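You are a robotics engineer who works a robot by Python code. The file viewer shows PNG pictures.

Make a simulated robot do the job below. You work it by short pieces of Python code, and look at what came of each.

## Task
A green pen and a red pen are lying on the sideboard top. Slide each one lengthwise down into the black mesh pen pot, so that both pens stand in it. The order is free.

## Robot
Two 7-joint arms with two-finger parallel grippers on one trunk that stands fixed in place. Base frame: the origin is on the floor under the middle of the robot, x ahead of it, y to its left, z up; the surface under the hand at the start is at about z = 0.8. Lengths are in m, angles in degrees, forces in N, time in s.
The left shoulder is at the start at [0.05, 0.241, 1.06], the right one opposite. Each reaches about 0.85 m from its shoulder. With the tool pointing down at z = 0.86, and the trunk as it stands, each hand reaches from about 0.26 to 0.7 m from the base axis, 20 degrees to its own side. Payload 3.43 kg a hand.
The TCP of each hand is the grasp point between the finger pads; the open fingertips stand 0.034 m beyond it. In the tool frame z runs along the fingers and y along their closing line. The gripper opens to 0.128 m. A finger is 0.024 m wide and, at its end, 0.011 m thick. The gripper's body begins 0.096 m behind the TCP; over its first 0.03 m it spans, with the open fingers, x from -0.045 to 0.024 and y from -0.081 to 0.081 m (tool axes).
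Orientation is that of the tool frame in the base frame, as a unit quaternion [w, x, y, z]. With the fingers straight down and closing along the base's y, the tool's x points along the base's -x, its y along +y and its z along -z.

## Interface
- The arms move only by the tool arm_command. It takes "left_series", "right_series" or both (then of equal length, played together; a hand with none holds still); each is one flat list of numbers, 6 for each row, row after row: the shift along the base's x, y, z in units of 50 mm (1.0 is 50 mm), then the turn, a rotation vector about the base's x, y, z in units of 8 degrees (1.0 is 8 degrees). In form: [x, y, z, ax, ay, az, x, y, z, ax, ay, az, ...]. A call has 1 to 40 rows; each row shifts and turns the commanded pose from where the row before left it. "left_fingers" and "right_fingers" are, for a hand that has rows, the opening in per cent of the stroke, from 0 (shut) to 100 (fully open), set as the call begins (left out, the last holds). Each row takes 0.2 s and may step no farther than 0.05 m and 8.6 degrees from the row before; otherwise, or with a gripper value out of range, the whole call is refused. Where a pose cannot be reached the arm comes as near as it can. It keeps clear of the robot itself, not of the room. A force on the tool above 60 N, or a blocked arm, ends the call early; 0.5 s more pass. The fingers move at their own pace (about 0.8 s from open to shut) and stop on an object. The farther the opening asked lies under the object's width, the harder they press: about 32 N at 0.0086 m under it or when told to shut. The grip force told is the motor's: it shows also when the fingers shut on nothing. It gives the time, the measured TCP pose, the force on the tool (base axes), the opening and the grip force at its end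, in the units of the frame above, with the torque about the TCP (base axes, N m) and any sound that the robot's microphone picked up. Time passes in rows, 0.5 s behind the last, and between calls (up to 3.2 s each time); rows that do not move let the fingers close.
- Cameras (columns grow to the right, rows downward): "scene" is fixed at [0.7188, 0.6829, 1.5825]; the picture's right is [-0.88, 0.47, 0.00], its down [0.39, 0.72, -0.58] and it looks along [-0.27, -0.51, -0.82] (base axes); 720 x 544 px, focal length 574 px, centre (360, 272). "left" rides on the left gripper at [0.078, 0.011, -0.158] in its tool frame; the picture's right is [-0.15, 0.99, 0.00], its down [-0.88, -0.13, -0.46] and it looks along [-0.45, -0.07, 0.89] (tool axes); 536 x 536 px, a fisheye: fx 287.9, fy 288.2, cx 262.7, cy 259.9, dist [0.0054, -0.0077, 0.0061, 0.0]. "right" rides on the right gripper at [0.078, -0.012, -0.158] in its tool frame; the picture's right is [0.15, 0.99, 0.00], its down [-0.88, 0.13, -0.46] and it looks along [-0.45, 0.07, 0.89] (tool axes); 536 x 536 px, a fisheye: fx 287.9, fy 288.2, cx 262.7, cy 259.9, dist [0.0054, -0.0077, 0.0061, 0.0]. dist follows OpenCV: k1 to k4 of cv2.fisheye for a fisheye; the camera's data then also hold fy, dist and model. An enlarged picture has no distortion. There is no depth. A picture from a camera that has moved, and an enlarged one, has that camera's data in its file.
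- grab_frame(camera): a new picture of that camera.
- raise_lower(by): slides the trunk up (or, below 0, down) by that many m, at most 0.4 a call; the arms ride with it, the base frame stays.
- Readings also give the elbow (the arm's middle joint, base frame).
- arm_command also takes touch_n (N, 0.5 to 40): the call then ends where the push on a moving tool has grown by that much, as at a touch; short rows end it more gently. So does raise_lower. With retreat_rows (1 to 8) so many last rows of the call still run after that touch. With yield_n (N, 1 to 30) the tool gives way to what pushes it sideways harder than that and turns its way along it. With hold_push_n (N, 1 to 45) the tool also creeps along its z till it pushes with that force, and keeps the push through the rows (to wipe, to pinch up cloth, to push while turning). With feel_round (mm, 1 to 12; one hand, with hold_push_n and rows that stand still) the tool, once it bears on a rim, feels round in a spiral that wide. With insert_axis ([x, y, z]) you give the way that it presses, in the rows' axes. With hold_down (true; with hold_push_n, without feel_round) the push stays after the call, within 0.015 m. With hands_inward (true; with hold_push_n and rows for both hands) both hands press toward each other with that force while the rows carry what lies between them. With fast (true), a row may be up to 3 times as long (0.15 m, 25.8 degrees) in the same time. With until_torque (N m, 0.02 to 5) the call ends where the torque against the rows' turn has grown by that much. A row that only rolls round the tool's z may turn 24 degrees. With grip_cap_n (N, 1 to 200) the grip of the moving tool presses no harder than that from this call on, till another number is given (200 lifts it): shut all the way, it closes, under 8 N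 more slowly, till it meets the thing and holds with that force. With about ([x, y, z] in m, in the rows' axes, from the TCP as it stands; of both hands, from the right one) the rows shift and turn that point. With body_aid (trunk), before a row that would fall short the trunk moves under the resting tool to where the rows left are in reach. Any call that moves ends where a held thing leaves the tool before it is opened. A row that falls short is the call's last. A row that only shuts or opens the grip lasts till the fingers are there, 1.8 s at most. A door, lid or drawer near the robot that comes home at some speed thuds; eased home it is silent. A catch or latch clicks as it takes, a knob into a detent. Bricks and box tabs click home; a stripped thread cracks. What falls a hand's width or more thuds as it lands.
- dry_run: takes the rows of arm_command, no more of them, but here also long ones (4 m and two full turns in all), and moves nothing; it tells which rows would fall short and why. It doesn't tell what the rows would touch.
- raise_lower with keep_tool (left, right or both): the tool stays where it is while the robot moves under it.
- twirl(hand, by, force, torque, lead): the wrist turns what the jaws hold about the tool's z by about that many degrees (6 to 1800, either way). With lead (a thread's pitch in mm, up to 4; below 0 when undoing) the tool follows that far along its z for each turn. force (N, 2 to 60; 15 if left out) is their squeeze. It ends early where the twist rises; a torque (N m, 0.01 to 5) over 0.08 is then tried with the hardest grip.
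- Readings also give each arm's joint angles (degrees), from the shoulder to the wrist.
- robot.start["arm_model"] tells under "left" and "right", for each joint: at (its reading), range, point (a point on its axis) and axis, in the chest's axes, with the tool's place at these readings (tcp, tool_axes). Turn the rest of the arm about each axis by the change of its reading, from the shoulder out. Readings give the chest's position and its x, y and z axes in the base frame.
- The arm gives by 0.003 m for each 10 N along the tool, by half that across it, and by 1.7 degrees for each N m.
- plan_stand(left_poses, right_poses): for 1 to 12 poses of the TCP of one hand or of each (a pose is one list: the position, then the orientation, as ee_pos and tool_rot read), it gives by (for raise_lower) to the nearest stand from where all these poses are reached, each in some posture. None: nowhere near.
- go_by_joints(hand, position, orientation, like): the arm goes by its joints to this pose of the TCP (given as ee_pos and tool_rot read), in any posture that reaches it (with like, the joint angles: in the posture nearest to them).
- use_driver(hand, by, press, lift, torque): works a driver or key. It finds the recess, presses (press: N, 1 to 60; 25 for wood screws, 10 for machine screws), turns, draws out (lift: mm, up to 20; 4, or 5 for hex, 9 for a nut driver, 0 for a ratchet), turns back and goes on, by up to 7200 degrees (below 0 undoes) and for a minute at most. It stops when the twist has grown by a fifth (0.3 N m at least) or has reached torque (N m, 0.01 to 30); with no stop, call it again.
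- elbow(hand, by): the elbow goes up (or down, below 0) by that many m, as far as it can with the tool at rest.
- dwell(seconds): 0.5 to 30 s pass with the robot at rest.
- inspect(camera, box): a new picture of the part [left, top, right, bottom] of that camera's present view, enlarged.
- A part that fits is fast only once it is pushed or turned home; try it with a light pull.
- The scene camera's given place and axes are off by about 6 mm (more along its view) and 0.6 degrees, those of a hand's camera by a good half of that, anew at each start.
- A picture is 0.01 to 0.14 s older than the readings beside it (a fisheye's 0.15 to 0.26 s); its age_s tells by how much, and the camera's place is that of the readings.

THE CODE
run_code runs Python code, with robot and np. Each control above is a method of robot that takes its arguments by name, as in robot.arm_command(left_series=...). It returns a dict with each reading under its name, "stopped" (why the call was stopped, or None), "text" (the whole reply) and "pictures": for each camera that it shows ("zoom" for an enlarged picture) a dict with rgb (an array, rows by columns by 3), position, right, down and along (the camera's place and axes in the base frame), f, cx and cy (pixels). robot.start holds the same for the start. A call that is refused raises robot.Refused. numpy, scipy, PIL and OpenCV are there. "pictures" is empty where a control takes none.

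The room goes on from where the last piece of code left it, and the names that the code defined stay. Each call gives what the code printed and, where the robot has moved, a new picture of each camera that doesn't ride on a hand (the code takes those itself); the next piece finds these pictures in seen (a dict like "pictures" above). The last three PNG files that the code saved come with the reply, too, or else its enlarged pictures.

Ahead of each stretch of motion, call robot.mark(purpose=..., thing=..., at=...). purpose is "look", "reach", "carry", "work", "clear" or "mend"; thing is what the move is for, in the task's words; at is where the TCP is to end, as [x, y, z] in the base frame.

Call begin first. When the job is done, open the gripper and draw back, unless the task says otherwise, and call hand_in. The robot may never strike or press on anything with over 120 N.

Request:
begin()

```text
The code runs in /workdir/runs/start0.
time: 0.0
left_ee_pos: [0.2991, 0.4, 1.0222]
left_tool_rot: [0.0, -0.001, 1.0, 0.0]
left_ft_force: [0.1, 0.2, 0.6]
left_wrist_torque: [0.01, -0.01, -0.03]
left_width: 0.128
left_gripper_force: 0.1
left_joint angles: [16.3, 112.8, 9.3, 116.7, 122.2, -102.0, 28.8]
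left_elbow: [0.0327, 0.527, 1.182]
right_ee_pos: [0.4405, -0.0043, 1.0901]
right_tool_rot: [0.0, 0.0, 1.0, 0.0]
right_ft_force: [0.2, -0.9, 0.4]
right_wrist_torque: [-0.03, -0.01, -0.02]
right_width: 0.1279
right_gripper_force: 0.2
right_joint angles: [114.3, 5.3, -73.6, 68.0, -72.7, 115.2, -109.9]
right_elbow: [0.3326, -0.2527, 1.1945]
trunk travel left (down, up): [-0.232, 0.169]
chest position: [0.0003, -0.0018, 1.0614]
chest axes: [[1.0, 0.0, 0.0], [0.0, 1.0, 0.0], [0.0, 0.0, 1.0]]
at 0 s; pictures: scene
```

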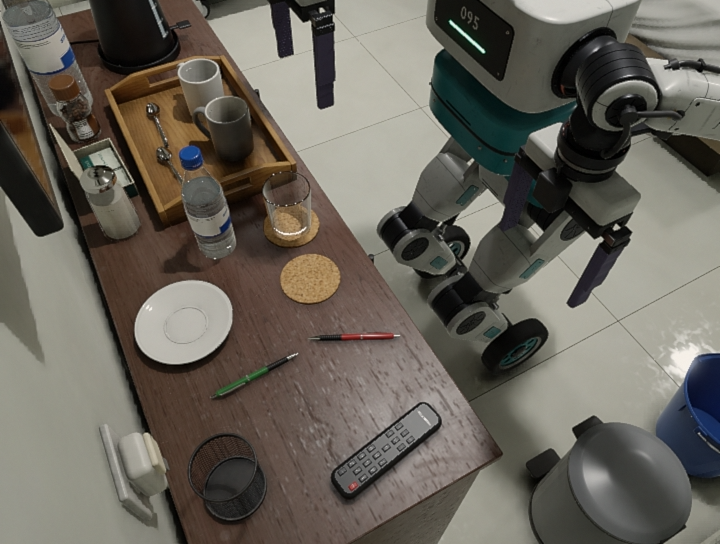

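```python
import numpy as np, cv2
from PIL import Image
print({k:v for k,v in robot.start.items() if k not in('pictures','text')})
S=robot.start['pictures']['scene']
print({k:v for k,v in S.items() if k!='rgb'})
def ray(c,u,v):
    d=np.array(c['along'])+np.array(c['right'])*(u-c['cx'])/c['f']+np.array(c['down'])*(v-c['cy'])/c.get('fy',c['f'])
    return d/np.linalg.norm(d)
def hit(c,u,v,z):
    d=ray(c,u,v);p=np.array(c['position']);return p+d*(z-p[2])/d[2]
for n,(u,v) in dict(g0=(212,396),g1=(298,353),r0=(308,338),r1=(401,336),pot=(235,488),corner=(503,454)).items(): print(n,hit(S,u,v,.805))
z1=robot.inspect(camera='scene',box=[190,300,420,420])['pictures']['zoom']
z2=robot.inspect(camera='scene',box=[160,410,300,540])['pictures']['zoom']
L0=robot.grab_frame(camera='left')['pictures']['left']
Image.fromarray(z1['rgb']).save('z1.png');Image.fromarray(z2['rgb']).save('z2.png');Image.fromarray(L0['rgb']).save('l.png')
for c in(z1,z2,L0): print({k:v for k,v in c.items() if k!='rgb'},c['rgb'].shape)
```

```text
{'stopped': None, 'time': 0.0, 'left_ee_pos': [0.2991, 0.4, 1.0222], 'left_tool_rot': [0.0, -0.001, 1.0, 0.0], 'left_ft_force': [0.1, 0.2, 0.6], 'left_wrist_torque': [0.01, -0.01, -0.03], 'left_width': 0.128, 'left_gripper_force': 0.1, 'left_joint angles': [16.3, 112.8, 9.3, 116.7, 122.2, -102.0, 28.8], 'left_elbow': [0.0327, 0.527, 1.182], 'right_ee_pos': [0.4405, -0.0043, 1.0901], 'right_tool_rot': [0.0, 0.0, 1.0, 0.0], 'right_ft_force': [0.2, -0.9, 0.4], 'right_wrist_torque': [-0.03, -0.01, -0.02], 'right_width': 0.1279, 'right_gripper_force': 0.2, 'right_joint angles': [114.3, 5.3, -73.6, 68.0, -72.7, 115.2, -109.9], 'right_elbow': [0.3326, -0.2527, 1.1945], 'trunk travel left (down, up)': [-0.232, 0.169], 'chest position': [0.0003, -0.0018, 1.0614], 'chest axes':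 [[1.0, 0.0, 0.0], [0.0, 1.0, 0.0], [0.0, 0.0, 1.0]], 'arm_model': {'left': {'at': [16.27, 112.84, 9.33, 116.72, 122.2, -101.96, 28.76], 'range': [[-66.0, 170.0], [-23.0, 147.0], [-147.0, 147.0], [2.0, 144.0], [-164.0, 164.0], [-115.0, 115.0], [-172.0, 172.0]], 'point': [[0.05, 0.1768, 0.0], [0.05, 0.2412, 0.0], [0.0399, 0.3269, 0.0347], [0.0344, 0.5256, 0.1239], [0.1229, 0.4963, 0.1543], [0.2979, 0.4003, 0.1966], [0.2979, 0.4003, 0.1416]], 'axis': [[0.0, -1.0, 0.0], [0.9599, 0.0, 0.2802], [0.1088, -0.9216, -0.3727], [0.4104, 0.3831, -0.8275], [-0.8576, 0.4706, -0.2075], [-0.481, -0.8767, -0.0005], [-0.0004, -0.0003, 1.0]], 'slides': [False, False, False, False, False, False, False], 'tcp': [0.298, 0.4004, -0.0394], 'tool_axes': [[-1.0, -0.0001, -0.0004], [-0.0001, 1.0, 0.0003], [0.0004, 0.0003, -1.0]]}, 'right': {'at': [114.27, 5.31, -73.6, 67.98, -72.69, 115.16, -109.88], 'range': [[-66.0, 170.0], [-23.0, 147.0], [-147.0, 147.0], [2.0, 144.0], [-164.0, 164.0], [-115.0, 115.0], [-172.0, 172.0]], 'point': [[0.05, -0.1767, 0.0], [0.05, -0.2411, 0.0], [0.1344, -0.2497, 0.0381], [0.3307, -0.2507, 0.1327], [0.3773, -0.1779, 0.179], [0.4401, -0.0043, 0.2659], [0.4401, -0.0043, 0.2109]], 'axis': [[0.0, -1.0, 0.0], [0.411, 0.0, -0.9116], [0.9077, -0.0925, 0.4092], [-0.4181, -0.2811, 0.8638], [0.3077, 0.8509, 0.4258], [-0.9404, 0.3401, 0.0001], [0.0002, 0.0007, -1.0]], 'slides': [False, False, False, False, False, False, False], 'tcp': [0.4401, -0.0042, 0.0299], 'tool_axes': [[-1.0, 0.0, -0.0002], [0.0, 1.0, 0.0007], [0.0002, 0.0007, -1.0]]}}}
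{'position': array([0.7188, 0.6829, 1.5825]), 'right': array([-0.8804,  0.4742,  0.    ]), 'down': array([ 0.3866,  0.7178, -0.5791]), 'along': array([-0.2746, -0.5098, -0.8153]), 'f': 574.0, 'cx': 360.0, 'cy': 272.0, 'age_s': 0.089}
g0 [0.74849647 0.28852635 0.805     ]
g1 [0.6104989  0.28442667 0.805     ]
r0 [0.58621103 0.26833475 0.805     ]
r1 [0.45866932 0.33306544 0.805     ]
pot [0.76591033 0.42482652 0.805     ]
corner [0.42976033 0.55519888 0.805     ]
{'position': array([0.7188, 0.6829, 1.5825]), 'right': array([-0.8804,  0.4742,  0.    ]), 'down': array([ 0.3866,  0.7178, -0.5791]), 'along': array([-0.2746, -0.5098, -0.8153]), 'f': 1796.7, 'cx': 532.2, 'cy': -3.5, 'age_s': 0.089} (544, 720, 3)
{'position': array([0.7188, 0.6829, 1.5825]), 'right': array([-0.8804,  0.4742,  0.    ]), 'down': array([ 0.3866,  0.7178, -0.5791]), 'along': array([-0.2746, -0.5098, -0.8153]), 'f': 2401.8, 'cx': 904.0, 'cy': -577.5, 'age_s': 0.089} (544, 720, 3)
{'position': array([0.22  , 0.4128, 1.1809]), 'right': array([1.464e-01, 9.892e-01, 5.000e-04]), 'down': array([ 0.8801, -0.1304,  0.4565]), 'along': array([ 0.4516, -0.0664, -0.8898]), 'f': 287.9, 'cx': 262.7, 'cy': 259.9, 'fy': 288.2, 'dist': array([ 0.0054, -0.0077,  0.0061,  0.    ]), 'model': 'fisheye', 'age_s': 0.201} (536, 536, 3)
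at 0 s; pictures: z1.png, z2.png, l.png
```

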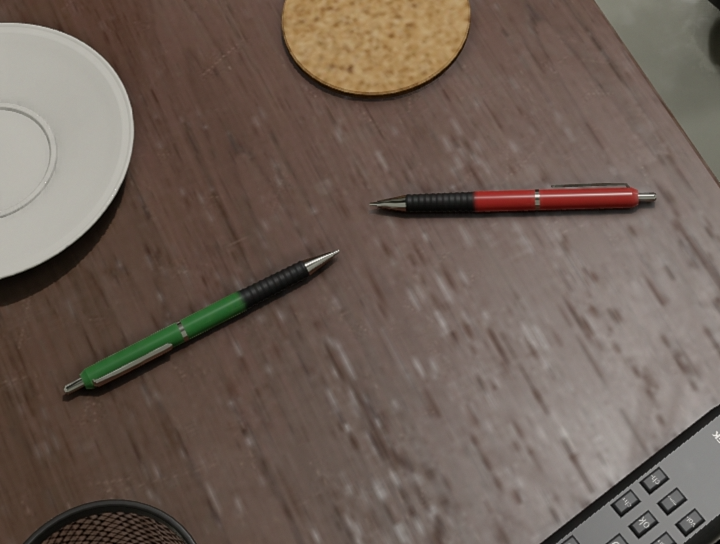

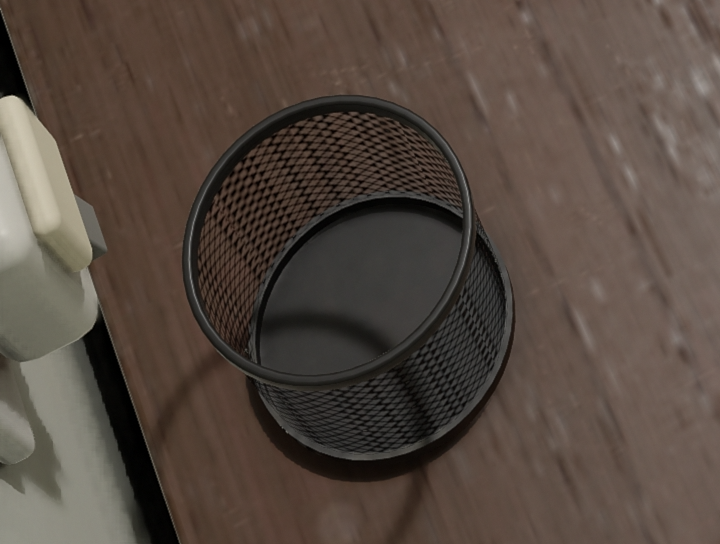

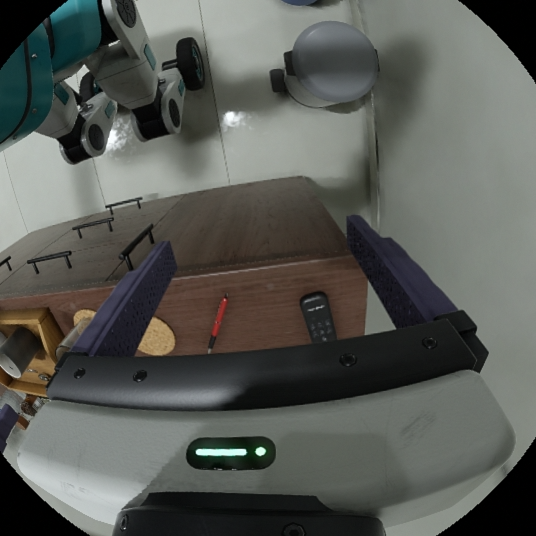

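```python
R0=robot.grab_frame(camera='right')['pictures']['right']
Image.fromarray(R0['rgb']).resize((1072,1072),Image.LANCZOS).save('r.png')
z3=robot.inspect(camera='left',box=[130,240,380,370])['pictures']['zoom']
Image.fromarray(z3['rgb']).save('z3.png')
z4=robot.inspect(camera='scene',box=[0,150,360,544])['pictures']['zoom']
Image.fromarray(z4['rgb']).save('z4.png')
for c in(R0,z3,z4): print({k:v for k,v in c.items() if k!='rgb'},c['rgb'].shape)
```

```text
{'position': array([ 0.3629, -0.015 ,  1.2486]), 'right': array([-0.1456,  0.9893,  0.0018]), 'down': array([0.8811, 0.1288, 0.4551]), 'along': array([ 0.45  ,  0.0679, -0.8904]), 'f': 287.9, 'cx': 262.7, 'cy': 259.9, 'fy': 288.2, 'dist': array([ 0.0054, -0.0077,  0.0061,  0.    ]), 'model': 'fisheye', 'age_s': 0.24} (536, 536, 3)
{'position': array([0.22  , 0.4128, 1.1809]), 'right': array([1.464e-01, 9.892e-01, 5.000e-04]), 'down': array([ 0.8801, -0.1304,  0.4565]), 'along': array([ 0.4516, -0.0664, -0.8898]), 'f': 547.0, 'cx': 286.6, 'cy': 169.2, 'age_s': 0.201} (536, 536, 3)
{'position': array([0.7188, 0.6829, 1.5825]), 'right': array([-0.8804,  0.4742,  0.    ]), 'down': array([ 0.3866,  0.7178, -0.5791]), 'along': array([-0.2746, -0.5098, -0.8153]), 'f': 792.5, 'cx': 497.1, 'cy': 168.4, 'age_s': 0.089} (544, 720, 3)
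at 0 s; pictures: r.png, z3.png, z4.png
```

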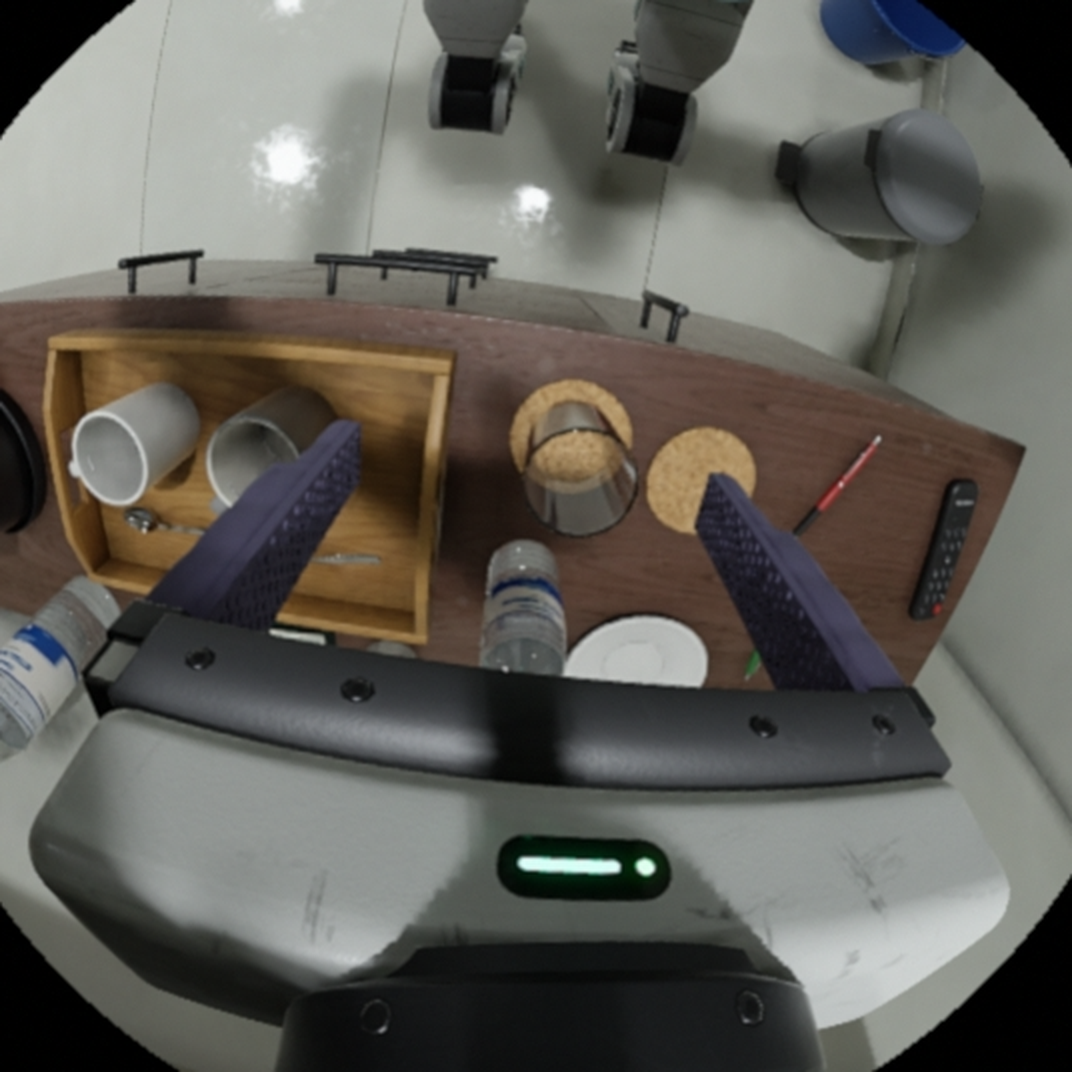

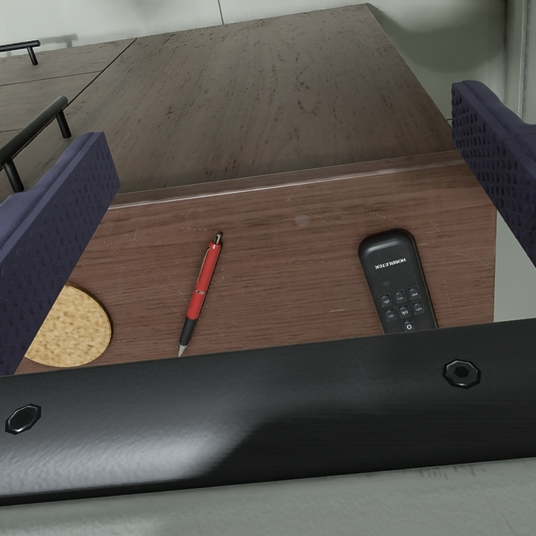

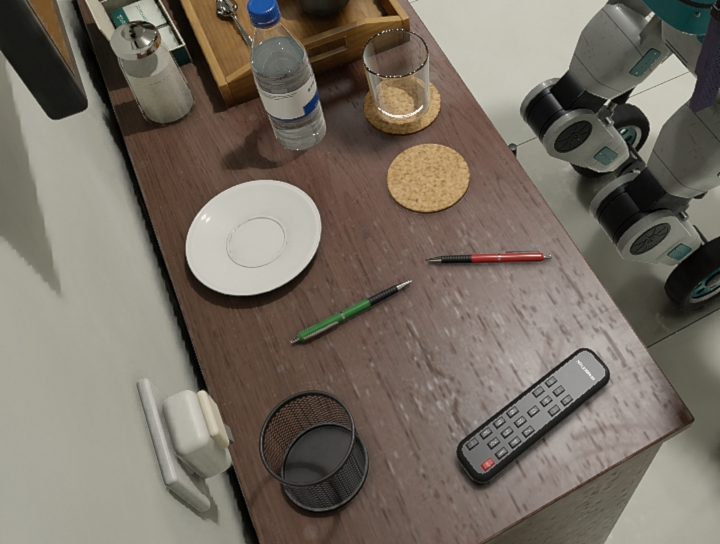

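```python
from scipy.optimize import least_squares
from scipy.spatial.transform import Rotation as Rot, Slerp
def ray(c,u,v):
    x=(u-c['cx'])/c['f'];y=(v-c['cy'])/c.get('fy',c['f'])
    if c.get('model')=='fisheye':
        td=np.hypot(x,y);k=c['dist'];t=td
        for i in range(20): t=td/(1+k[0]*t**2+k[1]*t**4+k[2]*t**6+k[3]*t**8)
        l=np.array([x/td*np.sin(t),y/td*np.sin(t),np.cos(t)])
    else: l=np.array([x,y,1.])
    d=c['right']*l[0]+c['down']*l[1]+c['along']*l[2]
    return d/np.linalg.norm(d)
def proj(c,P):
    d=np.array(P)-c['position'];l=np.array([d@c['right'],d@c['down'],d@c['along']])
    if c.get('model')=='fisheye':
        r=np.hypot(l[0],l[1]);t=np.arctan2(r,l[2]);k=c['dist'];td=t*(1+k[0]*t**2+k[1]*t**4+k[2]*t**6)
        return np.array([c['cx']+c['f']*td*l[0]/r,c['cy']+c['fy']*td*l[1]/r])
    return np.array([c['cx']+c['f']*l[0]/l[2],c['cy']+c['f']*l[1]/l[2]])
def tri(*obs):
    A=np.zeros((3,3));b=np.zeros(3)
    for c,u,v in obs:
        d=ray(c,u,v);M=np.eye(3)-np.outer(d,d);A+=M;b+=M@c['position']
    P=np.linalg.solve(A,b)
    return P,[round(float(np.linalg.norm(np.cross(P-c['position'],ray(c,u,v)))),4) for c,u,v in obs]
np.set_printoptions(precision=4,suppress=True)
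print('red btn',tri((z1,656,197),(z3,220,231)),tri((R0,439.3,218.3),(z3,220,231)),tri((R0,439.3,218.3),(z1,656,197)))
print('red tip',tri((z1,369,204),(z3,179,357)))
print('corner',tri((S,503,454),(R0,512.5,223.5)))
print('green btn',tri((z1,64,391),(R0,373,339.5)))
for zt in(.79,.8,.81):
    print('zt',zt)
    base=[(512,300),(505,350),(470,405),(420,447),(365,461),(310,448),(272,415),(255,305),(300,230),(390,192),(450,203),(495,245)]
    P=np.array([hit(z2,u,v,zt+.004) for u,v in base])
    s=least_squares(lambda p:np.hypot(P[:,0]-p[0],P[:,1]-p[1])-p[2],[.76,.42,.04]);print(' base',s.x,np.abs(s.fun).max())
    rim=[(345,95),(400,106),(450,150),(475,220),(462,280),(420,340),(365,378),(305,390),(245,372),(200,325),(183,260),(200,190),(245,133),(295,104)]
    for h in(.08,.09,.1,.11):
        P=np.array([hit(z2,u,v,zt+h) for u,v in rim])
        s=least_squares(lambda p:np.hypot(P[:,0]-p[0],P[:,1]-p[1])-p[2],[.76,.42,.04]);print(' rim',h,s.x,np.abs(s.fun).max())
print('back edge',hit(z4,259,540,.8),hit(z4,160,245,.8),hit(z4,85,20,.8))
def hitx(c,u,v,x):
    d=ray(c,u,v);p=c['position'];return p+d*(x-p[0])/d[0]
for x in(.84,.85,.86):
    print(x,'socket',hitx(z4,138,380,x),hitx(z4,165,487,x),hitx(z4,203,514,x))
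for x in(.80,.81,.82):
    print(x,'plug',hitx(z4,204,391,x),hitx(z4,228,445,x),hitx(z4,231,465,x),'tv',hitx(z4,87,108,x),hitx(z4,55,0,x),hitx(z4,28,0,x))
print('bottle',hit(S,217,243,.8),hit(S,190,155,1.0))
```

```text
red btn (array([0.4598, 0.3258, 0.8011]), [0.0043, 0.0043]) (array([0.454 , 0.3239, 0.8118]), [0.0007, 0.0007]) (array([0.4574, 0.3309, 0.8008]), [0.002, 0.002])
red tip (array([0.587 , 0.263 , 0.8066]), [0.0058, 0.0058])
corner (array([0.4238, 0.5542, 0.7953]), [0.0023, 0.0023])
green btn (array([0.7506, 0.29  , 0.8023]), [0.0013, 0.0013])
zt 0.79
 base [0.7661 0.4196 0.0413] 0.0011740508333707572
 rim 0.08 [0.7662 0.4152 0.0423] 0.0007301400221176729
 rim 0.09 [0.7656 0.419  0.0418] 0.0007198924663450179
 rim 0.1 [0.7649 0.4227 0.0412] 0.0007096449217408665
 rim 0.11 [0.7642 0.4265 0.0406] 0.000699397382910992
zt 0.8
 base [0.7655 0.4229 0.0408] 0.0011591611681841807
 rim 0.08 [0.7656 0.419  0.0418] 0.0007198924663450179
 rim 0.09 [0.7649 0.4227 0.0412] 0.0007096449217408665
 rim 0.1 [0.7642 0.4265 0.0406] 0.000699397382910992
 rim 0.11 [0.7636 0.4302 0.04  ] 0.000689149806554934
zt 0.81
 base [0.7649 0.4263 0.0403] 0.0011442719219636258
 rim 0.08 [0.7649 0.4227 0.0412] 0.0007096449217408665
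 rim 0.09 [0.7642 0.4265 0.0406] 0.000699397382910992
 rim 0.1 [0.7636 0.4302 0.04  ] 0.000689149806554934
 rim 0.11 [0.7629 0.434  0.0394] 0.0006789027047932189
back edge [0.842  0.4556 0.8   ] [0.8421 0.1062 0.8   ] [ 0.8415 -0.3032  0.8   ]
0.84 socket [0.84   0.399  1.0659] [0.84   0.4791 1.0739] [0.84   0.4782 0.9961]
0.85 socket [0.85   0.3756 1.0233] [0.85   0.4623 1.0319] [0.85   0.4613 0.9477]
0.86 socket [0.86   0.3522 0.9806] [0.86   0.4455 0.9899] [0.86   0.4444 0.8994]
0.8 plug [0.8    0.4369 1.0849] [0.8    0.4686 1.0638] [0.8    0.4867 1.0768] tv [0.8    0.2489 1.1692] [0.8    0.1229 1.1642] [0.8    0.2171 1.2405]
0.81 plug [0.81   0.4066 1.0237] [0.81   0.4423 0.9999] [0.81   0.4625 1.0145] tv [0.81   0.1954 1.1183] [0.81   0.0539 1.1127] [0.81   0.1597 1.1984]
0.82 plug [0.82   0.3763 0.9624] [0.82   0.4159 0.9361] [0.82   0.4384 0.9522] tv [0.82   0.142  1.0674] [ 0.82   -0.0151  1.0612] [0.82   0.1023 1.1563]
bottle [0.6443 0.0217 0.8   ] [0.6414 0.0174 1.    ]
at 0 s; pictures: none, as the robot has not moved
```

```python
fa=robot.inspect(camera='left',box=[130,215,220,305])['pictures']['zoom']
fb=robot.inspect(camera='left',box=[315,195,405,285])['pictures']['zoom']
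Image.fromarray(np.hstack([fa['rgb'],fb['rgb']])).save('f.png')
for c in(fa,fb): print(c['f'],c['cx'],c['cy'])
za=robot.inspect(camera='scene',box=[295,292,415,383])['pictures']['zoom']
zb=robot.inspect(camera='scene',box=[195,330,315,421])['pictures']['zoom']
Image.fromarray(np.hstack([za['rgb'],zb['rgb']])).save('p.png')
def q2R(q): return Rot.from_quat([q[1],q[2],q[3],q[0]])
def R2q(R): q=R.as_quat();return [q[3],q[0],q[1],q[2]]
Z=np.array([0,0,1.])
def Rgrasp(head,a):
    p=np.array([np.cos(np.radians(head)),np.sin(np.radians(head)),0]);a=np.radians(a)
    z=np.sin(a)*p-np.cos(a)*Z;x=-np.cos(a)*p-np.sin(a)*Z
    return Rot.from_matrix(np.c_[x,np.cross(z,x),z])
def Rput(head,a):
    h=np.array([np.cos(np.radians(head)),np.sin(np.radians(head)),0]);a=np.radians(a)
    z=np.cos(a)*h-np.sin(a)*Z;x=np.sin(a)*h+np.cos(a)*Z
    return Rot.from_matrix(np.c_[x,np.cross(z,x),z])
def rows_of(poses):
    out=[]
    for (p0,r0),(p1,r1) in zip(poses[:-1],poses[1:]):
        out+=list((np.array(p1)-p0)/.05)+list(np.degrees((r1*r0.inv()).as_rotvec())/8)
    return [float(v) for v in out]
def seg(A,B,n,ease=False):
    rv=(B[1]*A[1].inv()).as_rotvec();o=[]
    for i in range(1,n+1):
        s=i/n
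        if ease: s=.5-.5*np.cos(np.pi*s)
        o.append((np.array(A[0])*(1-s)+np.array(B[0])*s,Rot.from_rotvec(rv*s)*A[1]))
    return o
st=robot.start
P0=(np.array(st['left_ee_pos']),q2R(st['left_tool_rot']))
for nm,g,head in(('red',[.475,.317,.836],-26),('green',[.635,.284,.836],2)):
  for hp in(15,35):
    G=(np.array(g),Rgrasp(head,28));U=(G[0]+[0,0,.12],G[1]);A=(np.array([.735,.41,1.05]),Rput(hp,28));D=(A[0]-[0,0,.125],A[1])
    print(nm,hp,np.degrees((A[1]*U[1].inv()).as_rotvec()))
    r=robot.dry_run(left_series=rows_of([P0]+seg(P0,G,8)+seg(G,U,3)+seg(U,A,22)+seg(A,D,4)))
    print(r['text'])
```

```text
1527.3 764.2 267.4
1468.8 -270.2 381.6
red 15 [ 109.9343  -10.5855 -103.4487]
every row is in reach
red 35 [104.1752   8.1988 -90.038 ]
left hand would fall short: row 37 (row 37: joint 1, 2 at its end (1 is at the shoulder); short by 0.019 m and 0.0 degrees; another posture of the arm reaches the last pose; with body_aid the robot looks for a place from which the rows are in reach)
green 15 [ 119.844    17.9108 -120.3961]
every row is in reach
green 35 [ 107.3514   35.9193 -108.5396]
left hand would fall short: row 17, 18, 19, 20, 21, 22, 23, 24, 25, 26, 27, 28, 29, 30, 31, 37 (row 17: joint 1, 2 at its end (1 is at the shoulder); short by 0.003 m and 2.0 degrees; another posture of the arm reaches the last pose; with body_aid the robot looks for a place from which the rows are in reach)
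at 0 s; pictures: scene, f.png, p.png
```

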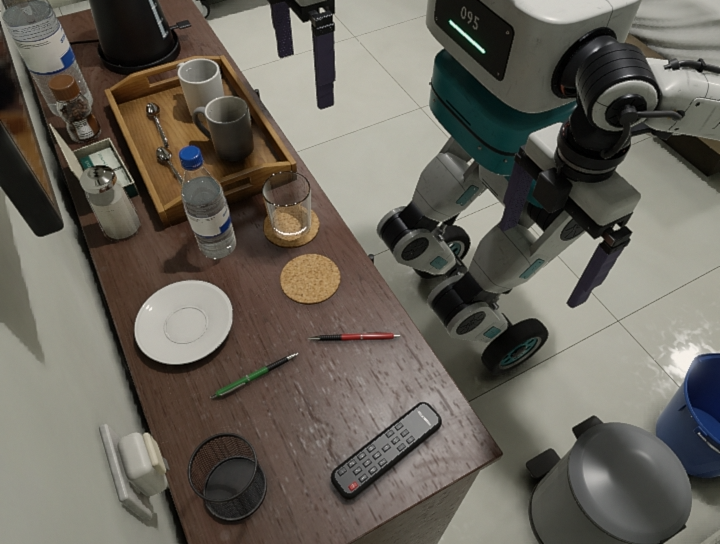

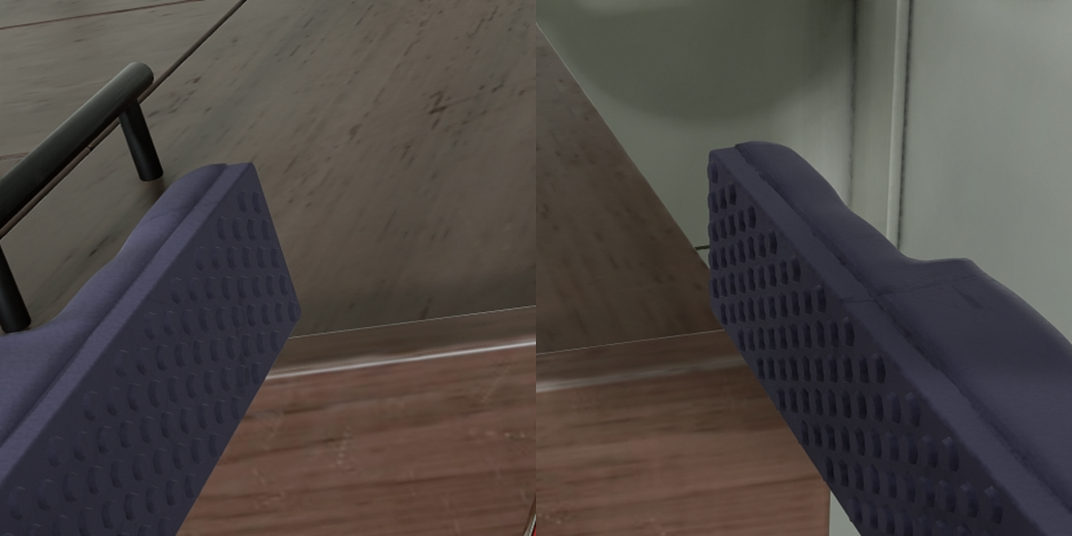

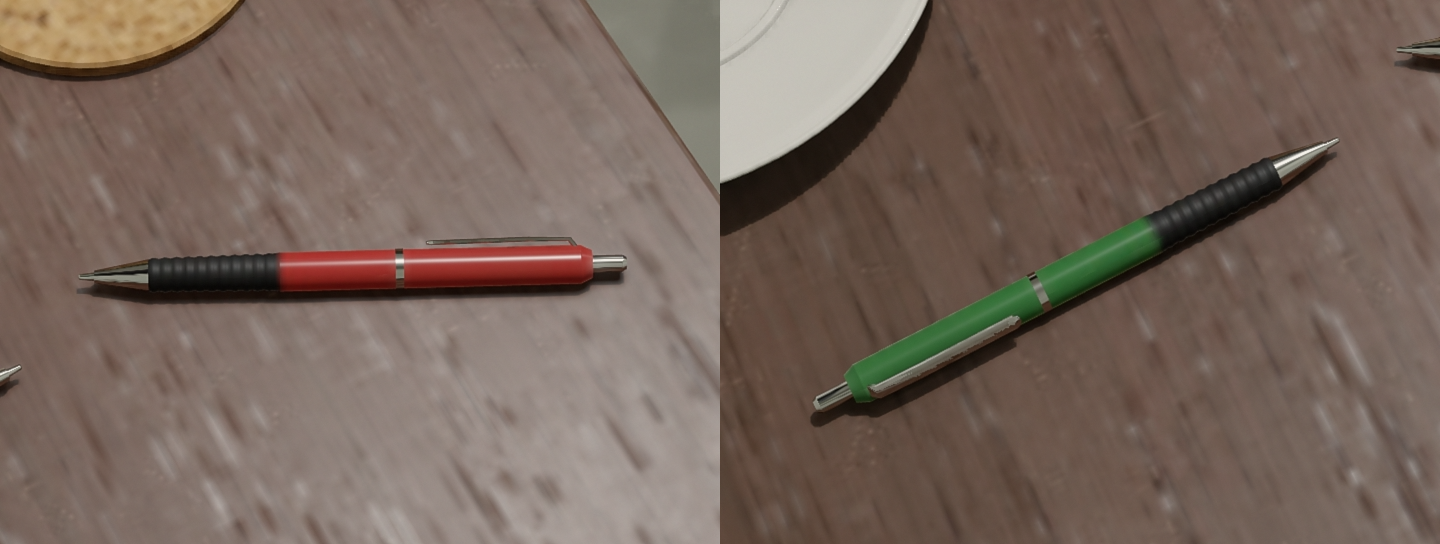

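```python
Rl=P0[1]
for c,u,v,sg in((fa,251,163,-1),(fa,301,315,-1),(fb,709-536,151,1),(fb,710-536,305,1)):
    o=Rl.inv().apply(c['position']-P0[0]);d=Rl.inv().apply(ray(c,u,v));print(o+d*(.034-o[2])/d[2])
M=st['arm_model']['left']
def fk(q,chest=np.array(st['chest position'])):
    R=np.eye(3);t=np.zeros(3);pts=[]
    for i in range(7):
        p=np.array(M['point'][i]);a=np.array(M['axis'][i]);pts.append(R@p+t+chest)
        Ri=Rot.from_rotvec(a/np.linalg.norm(a)*np.radians(q[i]-M['at'][i])).as_matrix()
        t=t+R@(p-Ri@p);R=R@Ri
    return R@np.array(M['tcp'])+t+chest,Rot.from_matrix(R@np.array(M['tool_axes']).T),pts
rg=np.array(M['range'])
def ik(P,q0):
    def f(q):
        p,R,_=fk(q);return np.r_[(p-P[0])*1000,np.degrees((R*P[1].inv()).as_rotvec())*3,(q-q0)*.03]
    s=least_squares(f,np.clip(q0,rg[:,0]+3.1,rg[:,1]-3.1),bounds=(rg[:,0]+3,rg[:,1]-3));return s.x,np.abs(s.fun[:6]).max()
q=np.array(M['at']);cur=P0
for nm,g,head in(('red',[.475,.317,.836],-26),('green',[.635,.284,.836],2)):
    G=(np.array(g),Rgrasp(head,25));U=(G[0]+[0,0,.12],G[1]);A=(np.array([.735,.41,1.04]),Rput(15,25));D=(A[0]-[0,0,.115],A[1])
    path=seg(cur,U,12)+seg(U,G,3)+seg(G,U,3)+seg(U,A,21)+seg(A,D,3)+seg(D,A,3)
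    for i,P in enumerate(path):
        q,e=ik(P,q)
        if i%3==2: print(nm,i,np.round(q),round(e,1),fk(q)[2][3],fk(q)[2][5])
    cur=A
```

```text
[ 0.0076 -0.0687  0.034 ]
[-0.0164 -0.0688  0.034 ]
[0.0073 0.0634 0.034 ]
[-0.016   0.0633  0.034 ]
red 2 [  7. 114.  14. 117. 119. -91.  24.] 0.0 [0.054  0.5215 1.1914] [0.3182 0.3864 1.2402]
red 5 [ -2. 115.  19. 116. 117. -80.  19.] 0.0 [0.0745 0.5177 1.1972] [0.3385 0.3755 1.2194]
red 8 [-12. 117.  23. 115. 114. -69.  14.] 0.0 [0.0977 0.5126 1.2014] [0.3607 0.3671 1.1959]
red 11 [-21. 119.  26. 112. 113. -57.   8.] 0.0 [0.1241 0.506  1.2026] [0.3853 0.3607 1.1699]
red 14 [-35. 119.  20. 116.  97. -39.  15.] 0.0 [0.156  0.5074 1.1775] [0.3853 0.3607 1.0499]
red 17 [-22. 119.  27. 112. 112. -58.   8.] 0.0 [0.1244 0.507  1.2007] [0.3853 0.3607 1.1699]
red 20 [-28. 128.  31. 104. 111. -60.  -9.] 0.0 [0.16   0.4758 1.2304] [0.4233 0.3373 1.1865]
red 23 [-32. 136.  33.  98. 106. -61. -25.] 0.0 [0.1875 0.448  1.2462] [0.4519 0.3151 1.1931]
red 26 [-35. 141.  33.  94.  98. -59. -39.] 0.0 [0.2073 0.426  1.2538] [0.4723 0.2989 1.1902]
red 29 [-38. 144.  32.  91.  89. -56. -53.] 0.0 [0.2212 0.4131 1.2541] [0.4868 0.293  1.1802]
red 32 [-41. 144.  32.  89.  77. -51. -67.] 0.0 [0.2313 0.413  1.2447] [0.4986 0.3001 1.1659]
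red 35 [-43. 144.  30.  85.  67. -41. -80.] 0.0 [0.2384 0.4135 1.2369] [0.5113 0.321  1.1512]
red 38 [-46. 144.  27.  78.  60. -28. -95.] 0.0 [0.2468 0.4142 1.2267] [0.5284 0.3547 1.1398]
red 41 [-62. 139.  35.  80.  32. -32. -76.] 0.0 [0.2715 0.4342 1.1593] [0.5284 0.3547 1.0248]
red 44 [-47. 143.  29.  78.  59. -29. -97.] 0.0 [0.2464 0.4194 1.2215] [0.5284 0.3547 1.1398]
green 2 [-55. 144.  47.  79.  62. -57. -63.] 0.0 [0.2704 0.4097 1.1994] [0.5364 0.2804 1.1453]
green 5 [-63. 144.  64.  76.  69. -74. -33.] 3.7 [0.2871 0.407  1.1723] [0.5453 0.2529 1.1651]
green 8 [-63. 144.  66.  73.  85. -75.   1.] 4.5 [0.287  0.4068 1.1729] [0.549  0.2594 1.1789]
green 11 [-63. 139.  66.  78.  96. -69.  38.] 0.0 [0.2735 0.4283 1.1661] [0.5353 0.2805 1.1699]
green 14 [-63. 144.  43.  83.  99. -45.  44.] 0.9 [0.2875 0.4105 1.1659] [0.5333 0.2819 1.0498]
green 17 [-53. 144.  49.  78. 108. -60.  36.] 0.0 [0.2661 0.4094 1.2063] [0.5353 0.2805 1.1699]
green 20 [-63. 144.  66.  72.  91. -74.  16.] 0.5 [0.287  0.4068 1.1728] [0.5518 0.2644 1.1798]
green 23 [-63. 144.  66.  74.  82. -75.  -4.] 5.2 [0.287  0.4068 1.1729] [0.5481 0.2578 1.1779]
green 26 [-63. 144.  65.  75.  74. -75. -23.] 4.9 [0.2871 0.4069 1.1726] [0.5456 0.2533 1.1703]
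green 29 [-63. 144.  63.  76.  66. -72. -42.] 1.7 [0.2872 0.4071 1.172 ] [0.5458 0.2542 1.1595]
green 32 [-61. 142.  59.  79.  59. -64. -61.] 0.0 [0.2772 0.4183 1.1754] [0.5389 0.2728 1.1478]
green 35 [-59. 138.  54.  81.  54. -53. -82.] 0.0 [0.261  0.4365 1.1764] [0.5305 0.3083 1.1399]
green 38 [ -56.  134.   49.   78.   55.  -39. -108.] 0.0 [0.246  0.4507 1.1777] [0.5284 0.3547 1.1398]
green 41 [-63. 138.  37.  80.  33. -33. -77.] 0.0 [0.2705 0.4371 1.1556] [0.5284 0.3547 1.0248]
green 44 [-48. 141.  32.  78.  59. -31. -99.] 0.0 [0.246  0.4244 1.2161] [0.5284 0.3547 1.1398]
at 0 s; pictures: none, as the robot has not moved
```

```python
CORN=np.array([.012,0,.034])
def tcp_for(corner,R): return np.array(corner)-R.apply(CORN)
def Rhpr(head,dep,roll):
    return Rput(head,dep)*Rot.from_rotvec([0,0,np.radians(roll)])
def swing(c0,h0,d0,r0,c1,h1,d1,r1,n):
    o=[]
    for i in range(1,n+1):
        s=i/n;R=Rhpr(h0+(h1-h0)*s,d0+(d1-d0)*s,r0+(r1-r0)*s);o.append((tcp_for(np.array(c0)*(1-s)+np.array(c1)*s,R),R))
    return o
TILT=28
print((Rhpr(-26,90-TILT,-180)*Rgrasp(-26,TILT).inv()).magnitude())
rb=np.array([.455,.328,.803]);rt=np.array([.584,.265,.803]);pd=(rt-rb)/np.linalg.norm(rt-rb);hr=np.degrees(np.arctan2(pd[1],pd[0]))
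cr=rb+pd*.028;cr[2]=.80;Rr=Rgrasp(hr,TILT)
cg=np.array([.638,.284,.80]);Rg=Rgrasp(2,TILT);top=np.array([.762,.421,1.035]);Rp=Rput(10,TILT)
pre=(tcp_for(cr+[0,0,.045],Rr),Rr)
full=[P0]+seg(P0,pre,2)+[(tcp_for(cr,Rr),Rr),pre]+swing(cr+[0,0,.045],hr,90-TILT,-180,top,10,TILT,0,8)+[(tcp_for(top-[0,0,.115],Rp),Rp),(tcp_for(top-[.04,0,.05],Rp),Rp)]+swing(top-[.04,0,.05],10,TILT,0,cg+[0,0,.045],2,90-TILT,-180,8)+[(tcp_for(cg,Rg),Rg),(tcp_for(cg+[0,0,.1],Rg),Rg)]+swing(cg+[0,0,.1],2,90-TILT,-180,top,10,TILT,0,8)+[(tcp_for(top-[0,0,.115],Rp),Rp)]
t=robot.dry_run(left_series=rows_of(full))['text'];print(len(full),t)
def pose(r): return (np.array(r['left_ee_pos']),q2R(r['left_tool_rot']))
def show(r): print({k:r[k] for k in r if k.startswith('left') or k in('stopped','time')},[l for l in r['text'].split('\n') if 'sound' in l.lower()])
if 'every row' in t:
    robot.mark(purpose='reach',thing='red pen',at=[float(v) for v in tcp_for(cr,Rr)])
    r=robot.arm_command(left_series=rows_of([P0]+seg(P0,pre,10,True)),left_fingers=30);show(r);cmd=pre;r1=r
    print(r['pictures'].keys())
    L1=robot.grab_frame(camera='left')['pictures']['left']
    Image.fromarray(L1['rgb']).resize((1072,1072),Image.LANCZOS).save('l.png')
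    l1=robot.inspect(camera='left',box=[185,185,355,355])['pictures']['zoom']
    Image.fromarray(l1['rgb']).resize((1072,1072),Image.LANCZOS).save('l1.png')
```

```text
3.143632934541977e-16
34 every row is in reach
{'stopped': None, 'time': 2.5, 'left_ee_pos': [0.4756, 0.3182, 0.8788], 'left_tool_rot': [0.234, 0.22, 0.945, -0.052], 'left_ft_force': [0.5, 0.4, -0.5], 'left_wrist_torque': [-0.03, -0.01, 0.0], 'left_width': 0.0388, 'left_gripper_force': 0.1, 'left_joint angles': [-27.9, 114.9, 21.4, 117.9, 99.1, -45.2, 13.4], 'left_elbow': [0.1309, 0.5198, 1.1694], "left joints allow a turn about the tool's z of": [180.0, -200.0]} []
dict_keys([])
at 2 s; pictures: scene, l.png, l1.png
```

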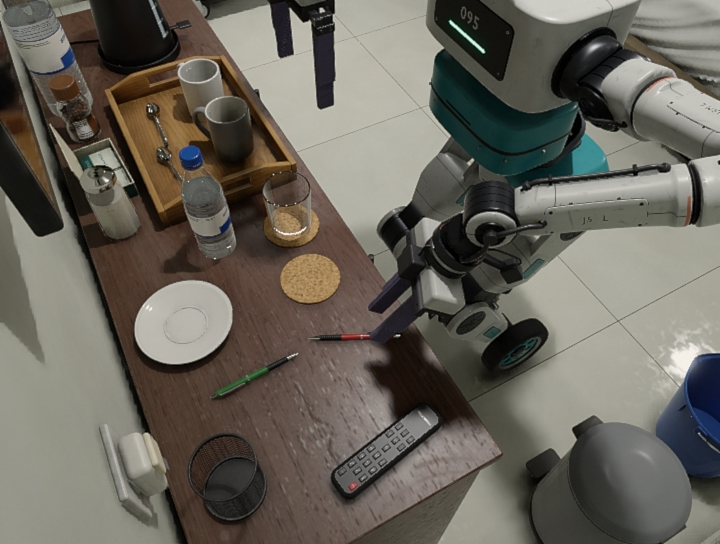

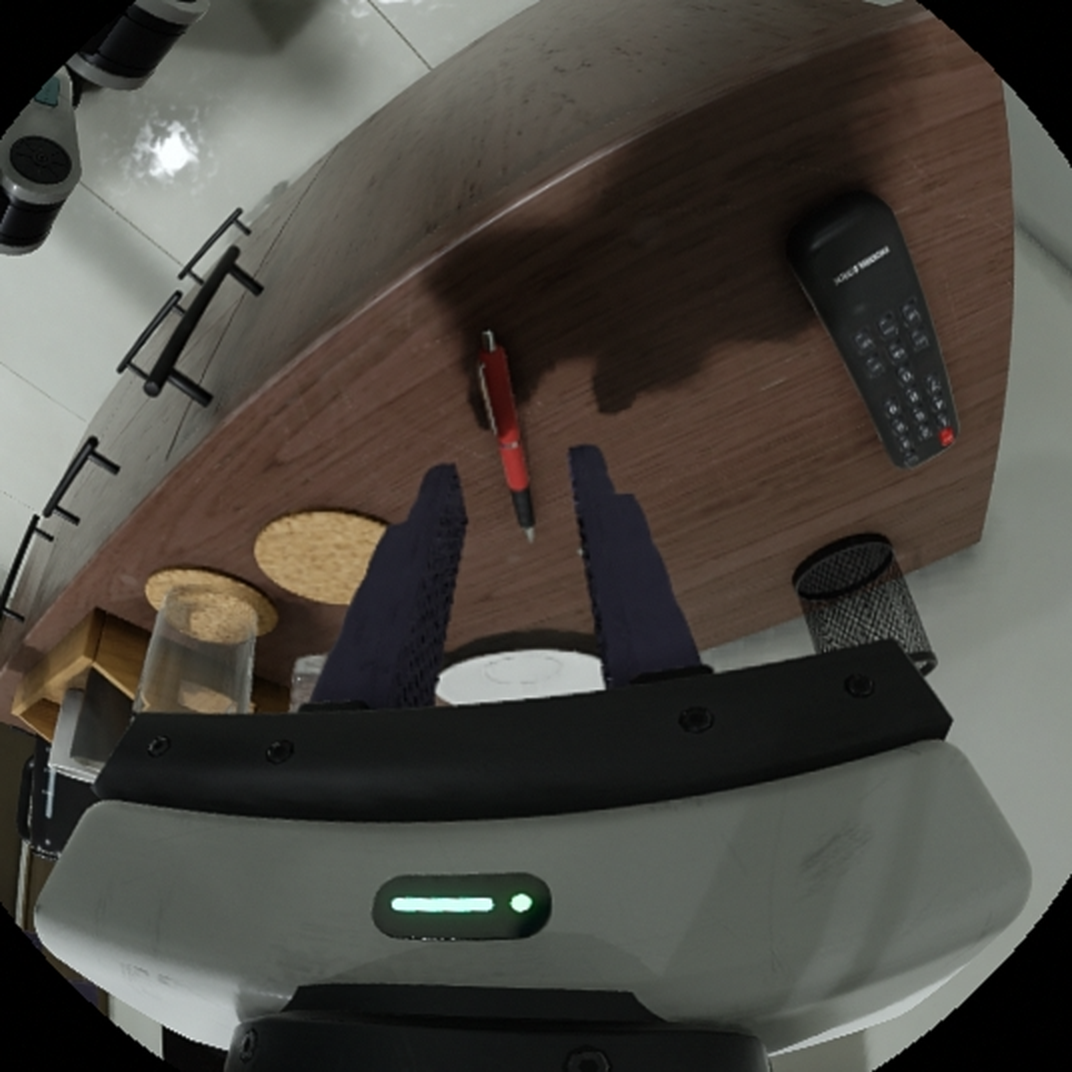

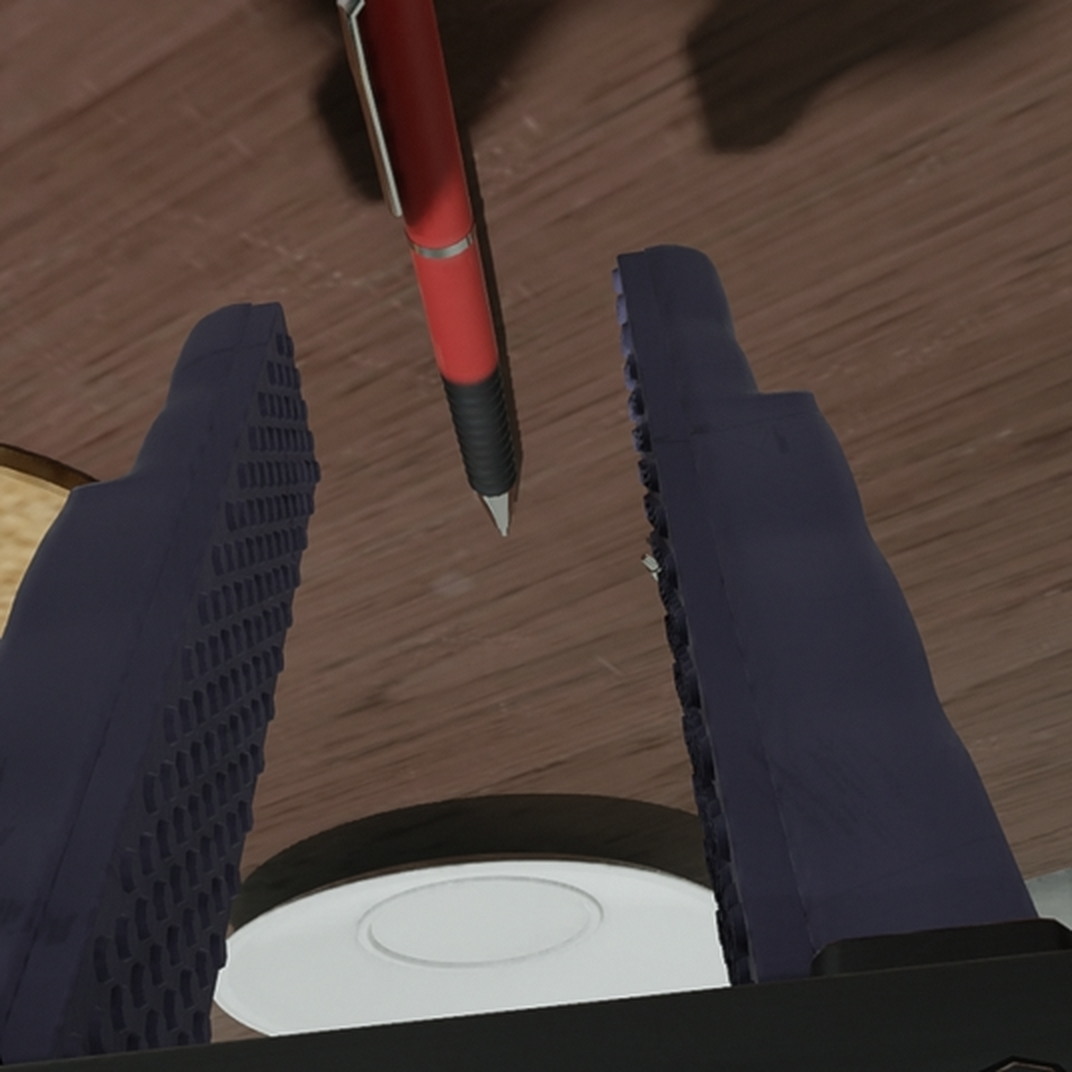

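```python
s1=robot.inspect(camera='scene',box=[340,265,460,356])['pictures']['zoom']
Image.fromarray(s1['rgb']).save('s1.png')
l1b=robot.inspect(camera='left',box=[190,150,320,280])['pictures']['zoom']
l1c=robot.inspect(camera='left',box=[370,200,510,340])['pictures']['zoom']
Image.fromarray(np.hstack([l1b['rgb'],l1c['rgb']])).save('l1.png')
s2=robot.inspect(camera='scene',box=[320,420,440,511])['pictures']['zoom']
Image.fromarray(s2['rgb']).save('s2.png')
p1=pose(r1)
for sx in(1,-1):
  for sy in(1,-1): print(sx,sy,proj(s1,p1[0]+p1[1].apply([.012*sx,.0194*sy,.034])))
print({k:v for k,v in l1c.items() if k!='rgb'})
```

```text
1 1 [270.1021 401.2445]
1 -1 [260.4121 267.1354]
-1 1 [184.5348 381.2564]
-1 -1 [176.9931 246.1806]
{'position': array([0.3525, 0.3914, 0.9843]), 'right': array([0.5511, 0.8312, 0.073 ]), 'down': array([ 0.4478, -0.3686,  0.8147]), 'along': array([ 0.7041, -0.4162, -0.5753]), 'f': 662.4, 'cx': -259.3, 'cy': 233.8, 'age_s': 0.21}
at 2 s; pictures: s1.png, l1.png, s2.png
```

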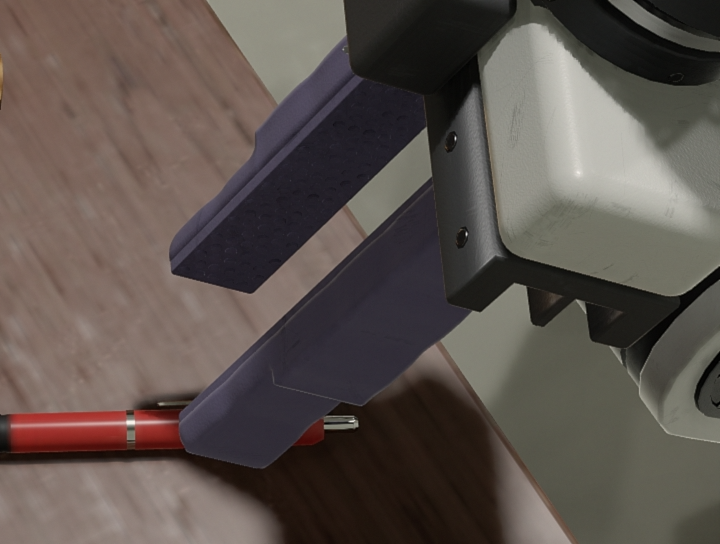

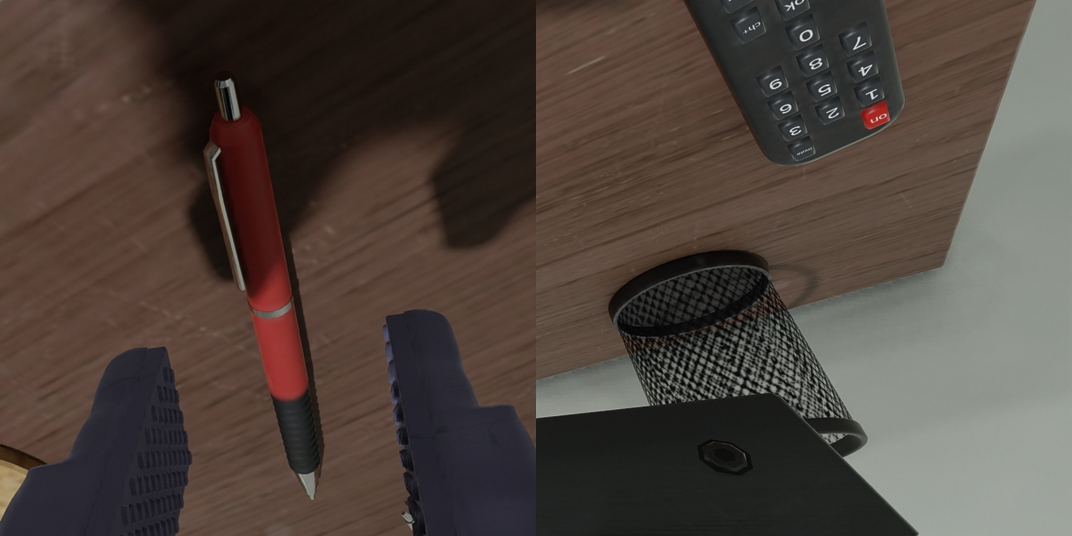

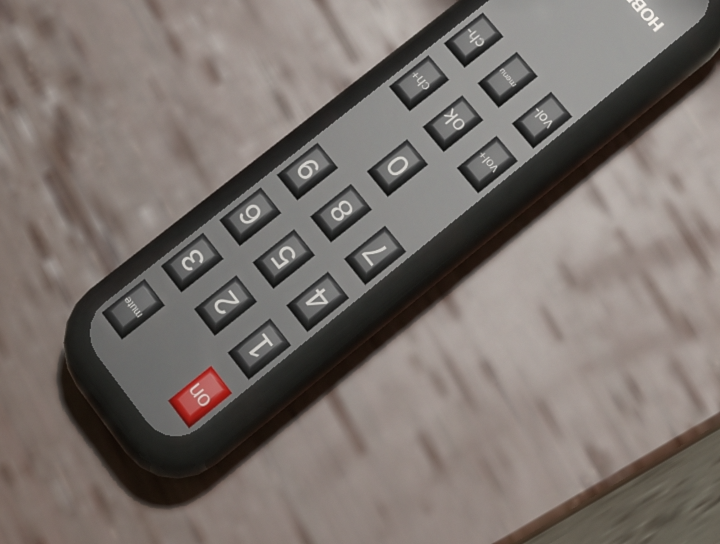

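```python
def adj(c,x):
    B=np.c_[c['right'],c['down'],c['along']];B2=B@Rot.from_rotvec(x[3:]).as_matrix()
    d=dict(c);d['position']=c['position']+B@x[:3];d['right'],d['down'],d['along']=B2.T;return d
T=lambda P,v:P[0]+P[1].apply(v)
known=[('h',fa,251,163,T(P0,[.012,-.0655,.034])),('h',fa,301,315,T(P0,[-.012,-.0655,.034])),('h',fb,173,151,T(P0,[.012,.0655,.034])),('h',fb,174,305,T(P0,[-.012,.0655,.034])),
('h',l1b,166,347,T(p1,[.012,-.0205,.034])),('h',l1b,386,316,T(p1,[.012,.0205,.034])),
('s',s1,251,293,T(p1,[.012,-.0205,.034])),('s',s1,171,273,T(p1,[-.012,-.0205,.034]))]
pts=dict(rb=[('s',za,626,262),('h',z3,220,232),('h',l1b,224,78)],rt=[('s',za,78,277),('h',z3,179,357),('h',l1b,312,500)],
 ring=[('s',za,399.5,268),('h',l1b,271,308)],gt=[('s',zb,619,140),('h',l1b,404,514)],
 on=[('s',s2,199,396),('h',l1c,340,118)],k9=[('s',s2,307,169),('h',l1c,236,84)],k7=[('s',s2,375,253),('h',l1c,319,42)])
names=list(pts)
def ba(zfix=None):
    def f(x):
        X={'h':x[:6],'s':x[6:12]};res=list(x[:3]/.003)+list(x[3:6]/.005)+list(x[6:9]/[.005,.005,.008])+list(x[9:12]/.008)
        for k,c,u,v,P in known:
            a=adj(c,X[k]);res+=list(np.cross(P-a['position'],ray(a,u,v))/.0008)
        for i,n in enumerate(names):
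            P=x[13+3*i:16+3*i]
            for k,c,u,v in pts[n]:
                a=adj(c,X[k]);res+=list(np.cross(P-a['position'],ray(a,u,v))/.0008)
            if n in('rb','rt','ring','gt','gb'): res.append((P[2]-x[12]-.005)/.0005)
        if zfix: res.append((x[12]-zfix)/.0005)
        return res
    x0=np.r_[np.zeros(12),.8,np.concatenate([tri(*[o[1:] for o in pts[n]])[0] for n in names])]
    s=least_squares(f,x0);print('cost',s.cost,'h',s.x[:6],'s',s.x[6:12],'zt',s.x[12],'sd',np.sqrt(np.linalg.inv(s.jac.T@s.jac)[12,12]))
    W={n:s.x[13+3*i:16+3*i] for i,n in enumerate(names)};print(W);return s.x[:6],s.x[6:12],s.x[12],W
XH,XS,ZT,W=ba()
def potfit():
    a=adj(z2,XS)
    for nm,pp,h in(('base',base,.004),('rim',rim,.088),('rim',rim,.093)):
        P=np.array([hit(a,u,v,ZT+h) for u,v in pp]);print(nm,h,least_squares(lambda p:np.hypot(P[:,0]-p[0],P[:,1]-p[1])-p[2],[.76,.42,.04]).x)
potfit()
a=adj(l1c,XH);print(hit(a,73,306,ZT+.003),hit(a,235,268,ZT+.003),hitx(a,331,438,.765))
print(hit(adj(zb,XS),94,406,ZT+.005))
```

```text
cost 17.79308568263132 h [ 0.0019 -0.0054 -0.0013 -0.0004  0.0011 -0.0004] s [ 0.0003 -0.0022 -0.0051  0.0076  0.0018  0.005 ] zt 0.8031019476543438 sd 0.0009949603929968695
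{'rb': array([0.4541, 0.3258, 0.8077]), 'rt': array([0.5822, 0.2614, 0.8082]), 'ring': array([0.5081, 0.2987, 0.8083]), 'gt': array([0.6061, 0.2784, 0.8082]), 'on': array([0.6271, 0.4944, 0.8205]), 'k9': array([0.5821, 0.4618, 0.8199]), 'k7': array([0.578 , 0.4856, 0.8197])}
base 0.004 [0.7629 0.4167 0.0411]
rim 0.088 [0.7626 0.4162 0.0416]
rim 0.093 [0.7623 0.4181 0.0413]
[0.7506 0.3807 0.8061] [0.7662 0.4636 0.8061] [0.765  0.4616 0.9004]
[0.748  0.283  0.8081]
at 2 s; pictures: none, as the robot has not moved
```

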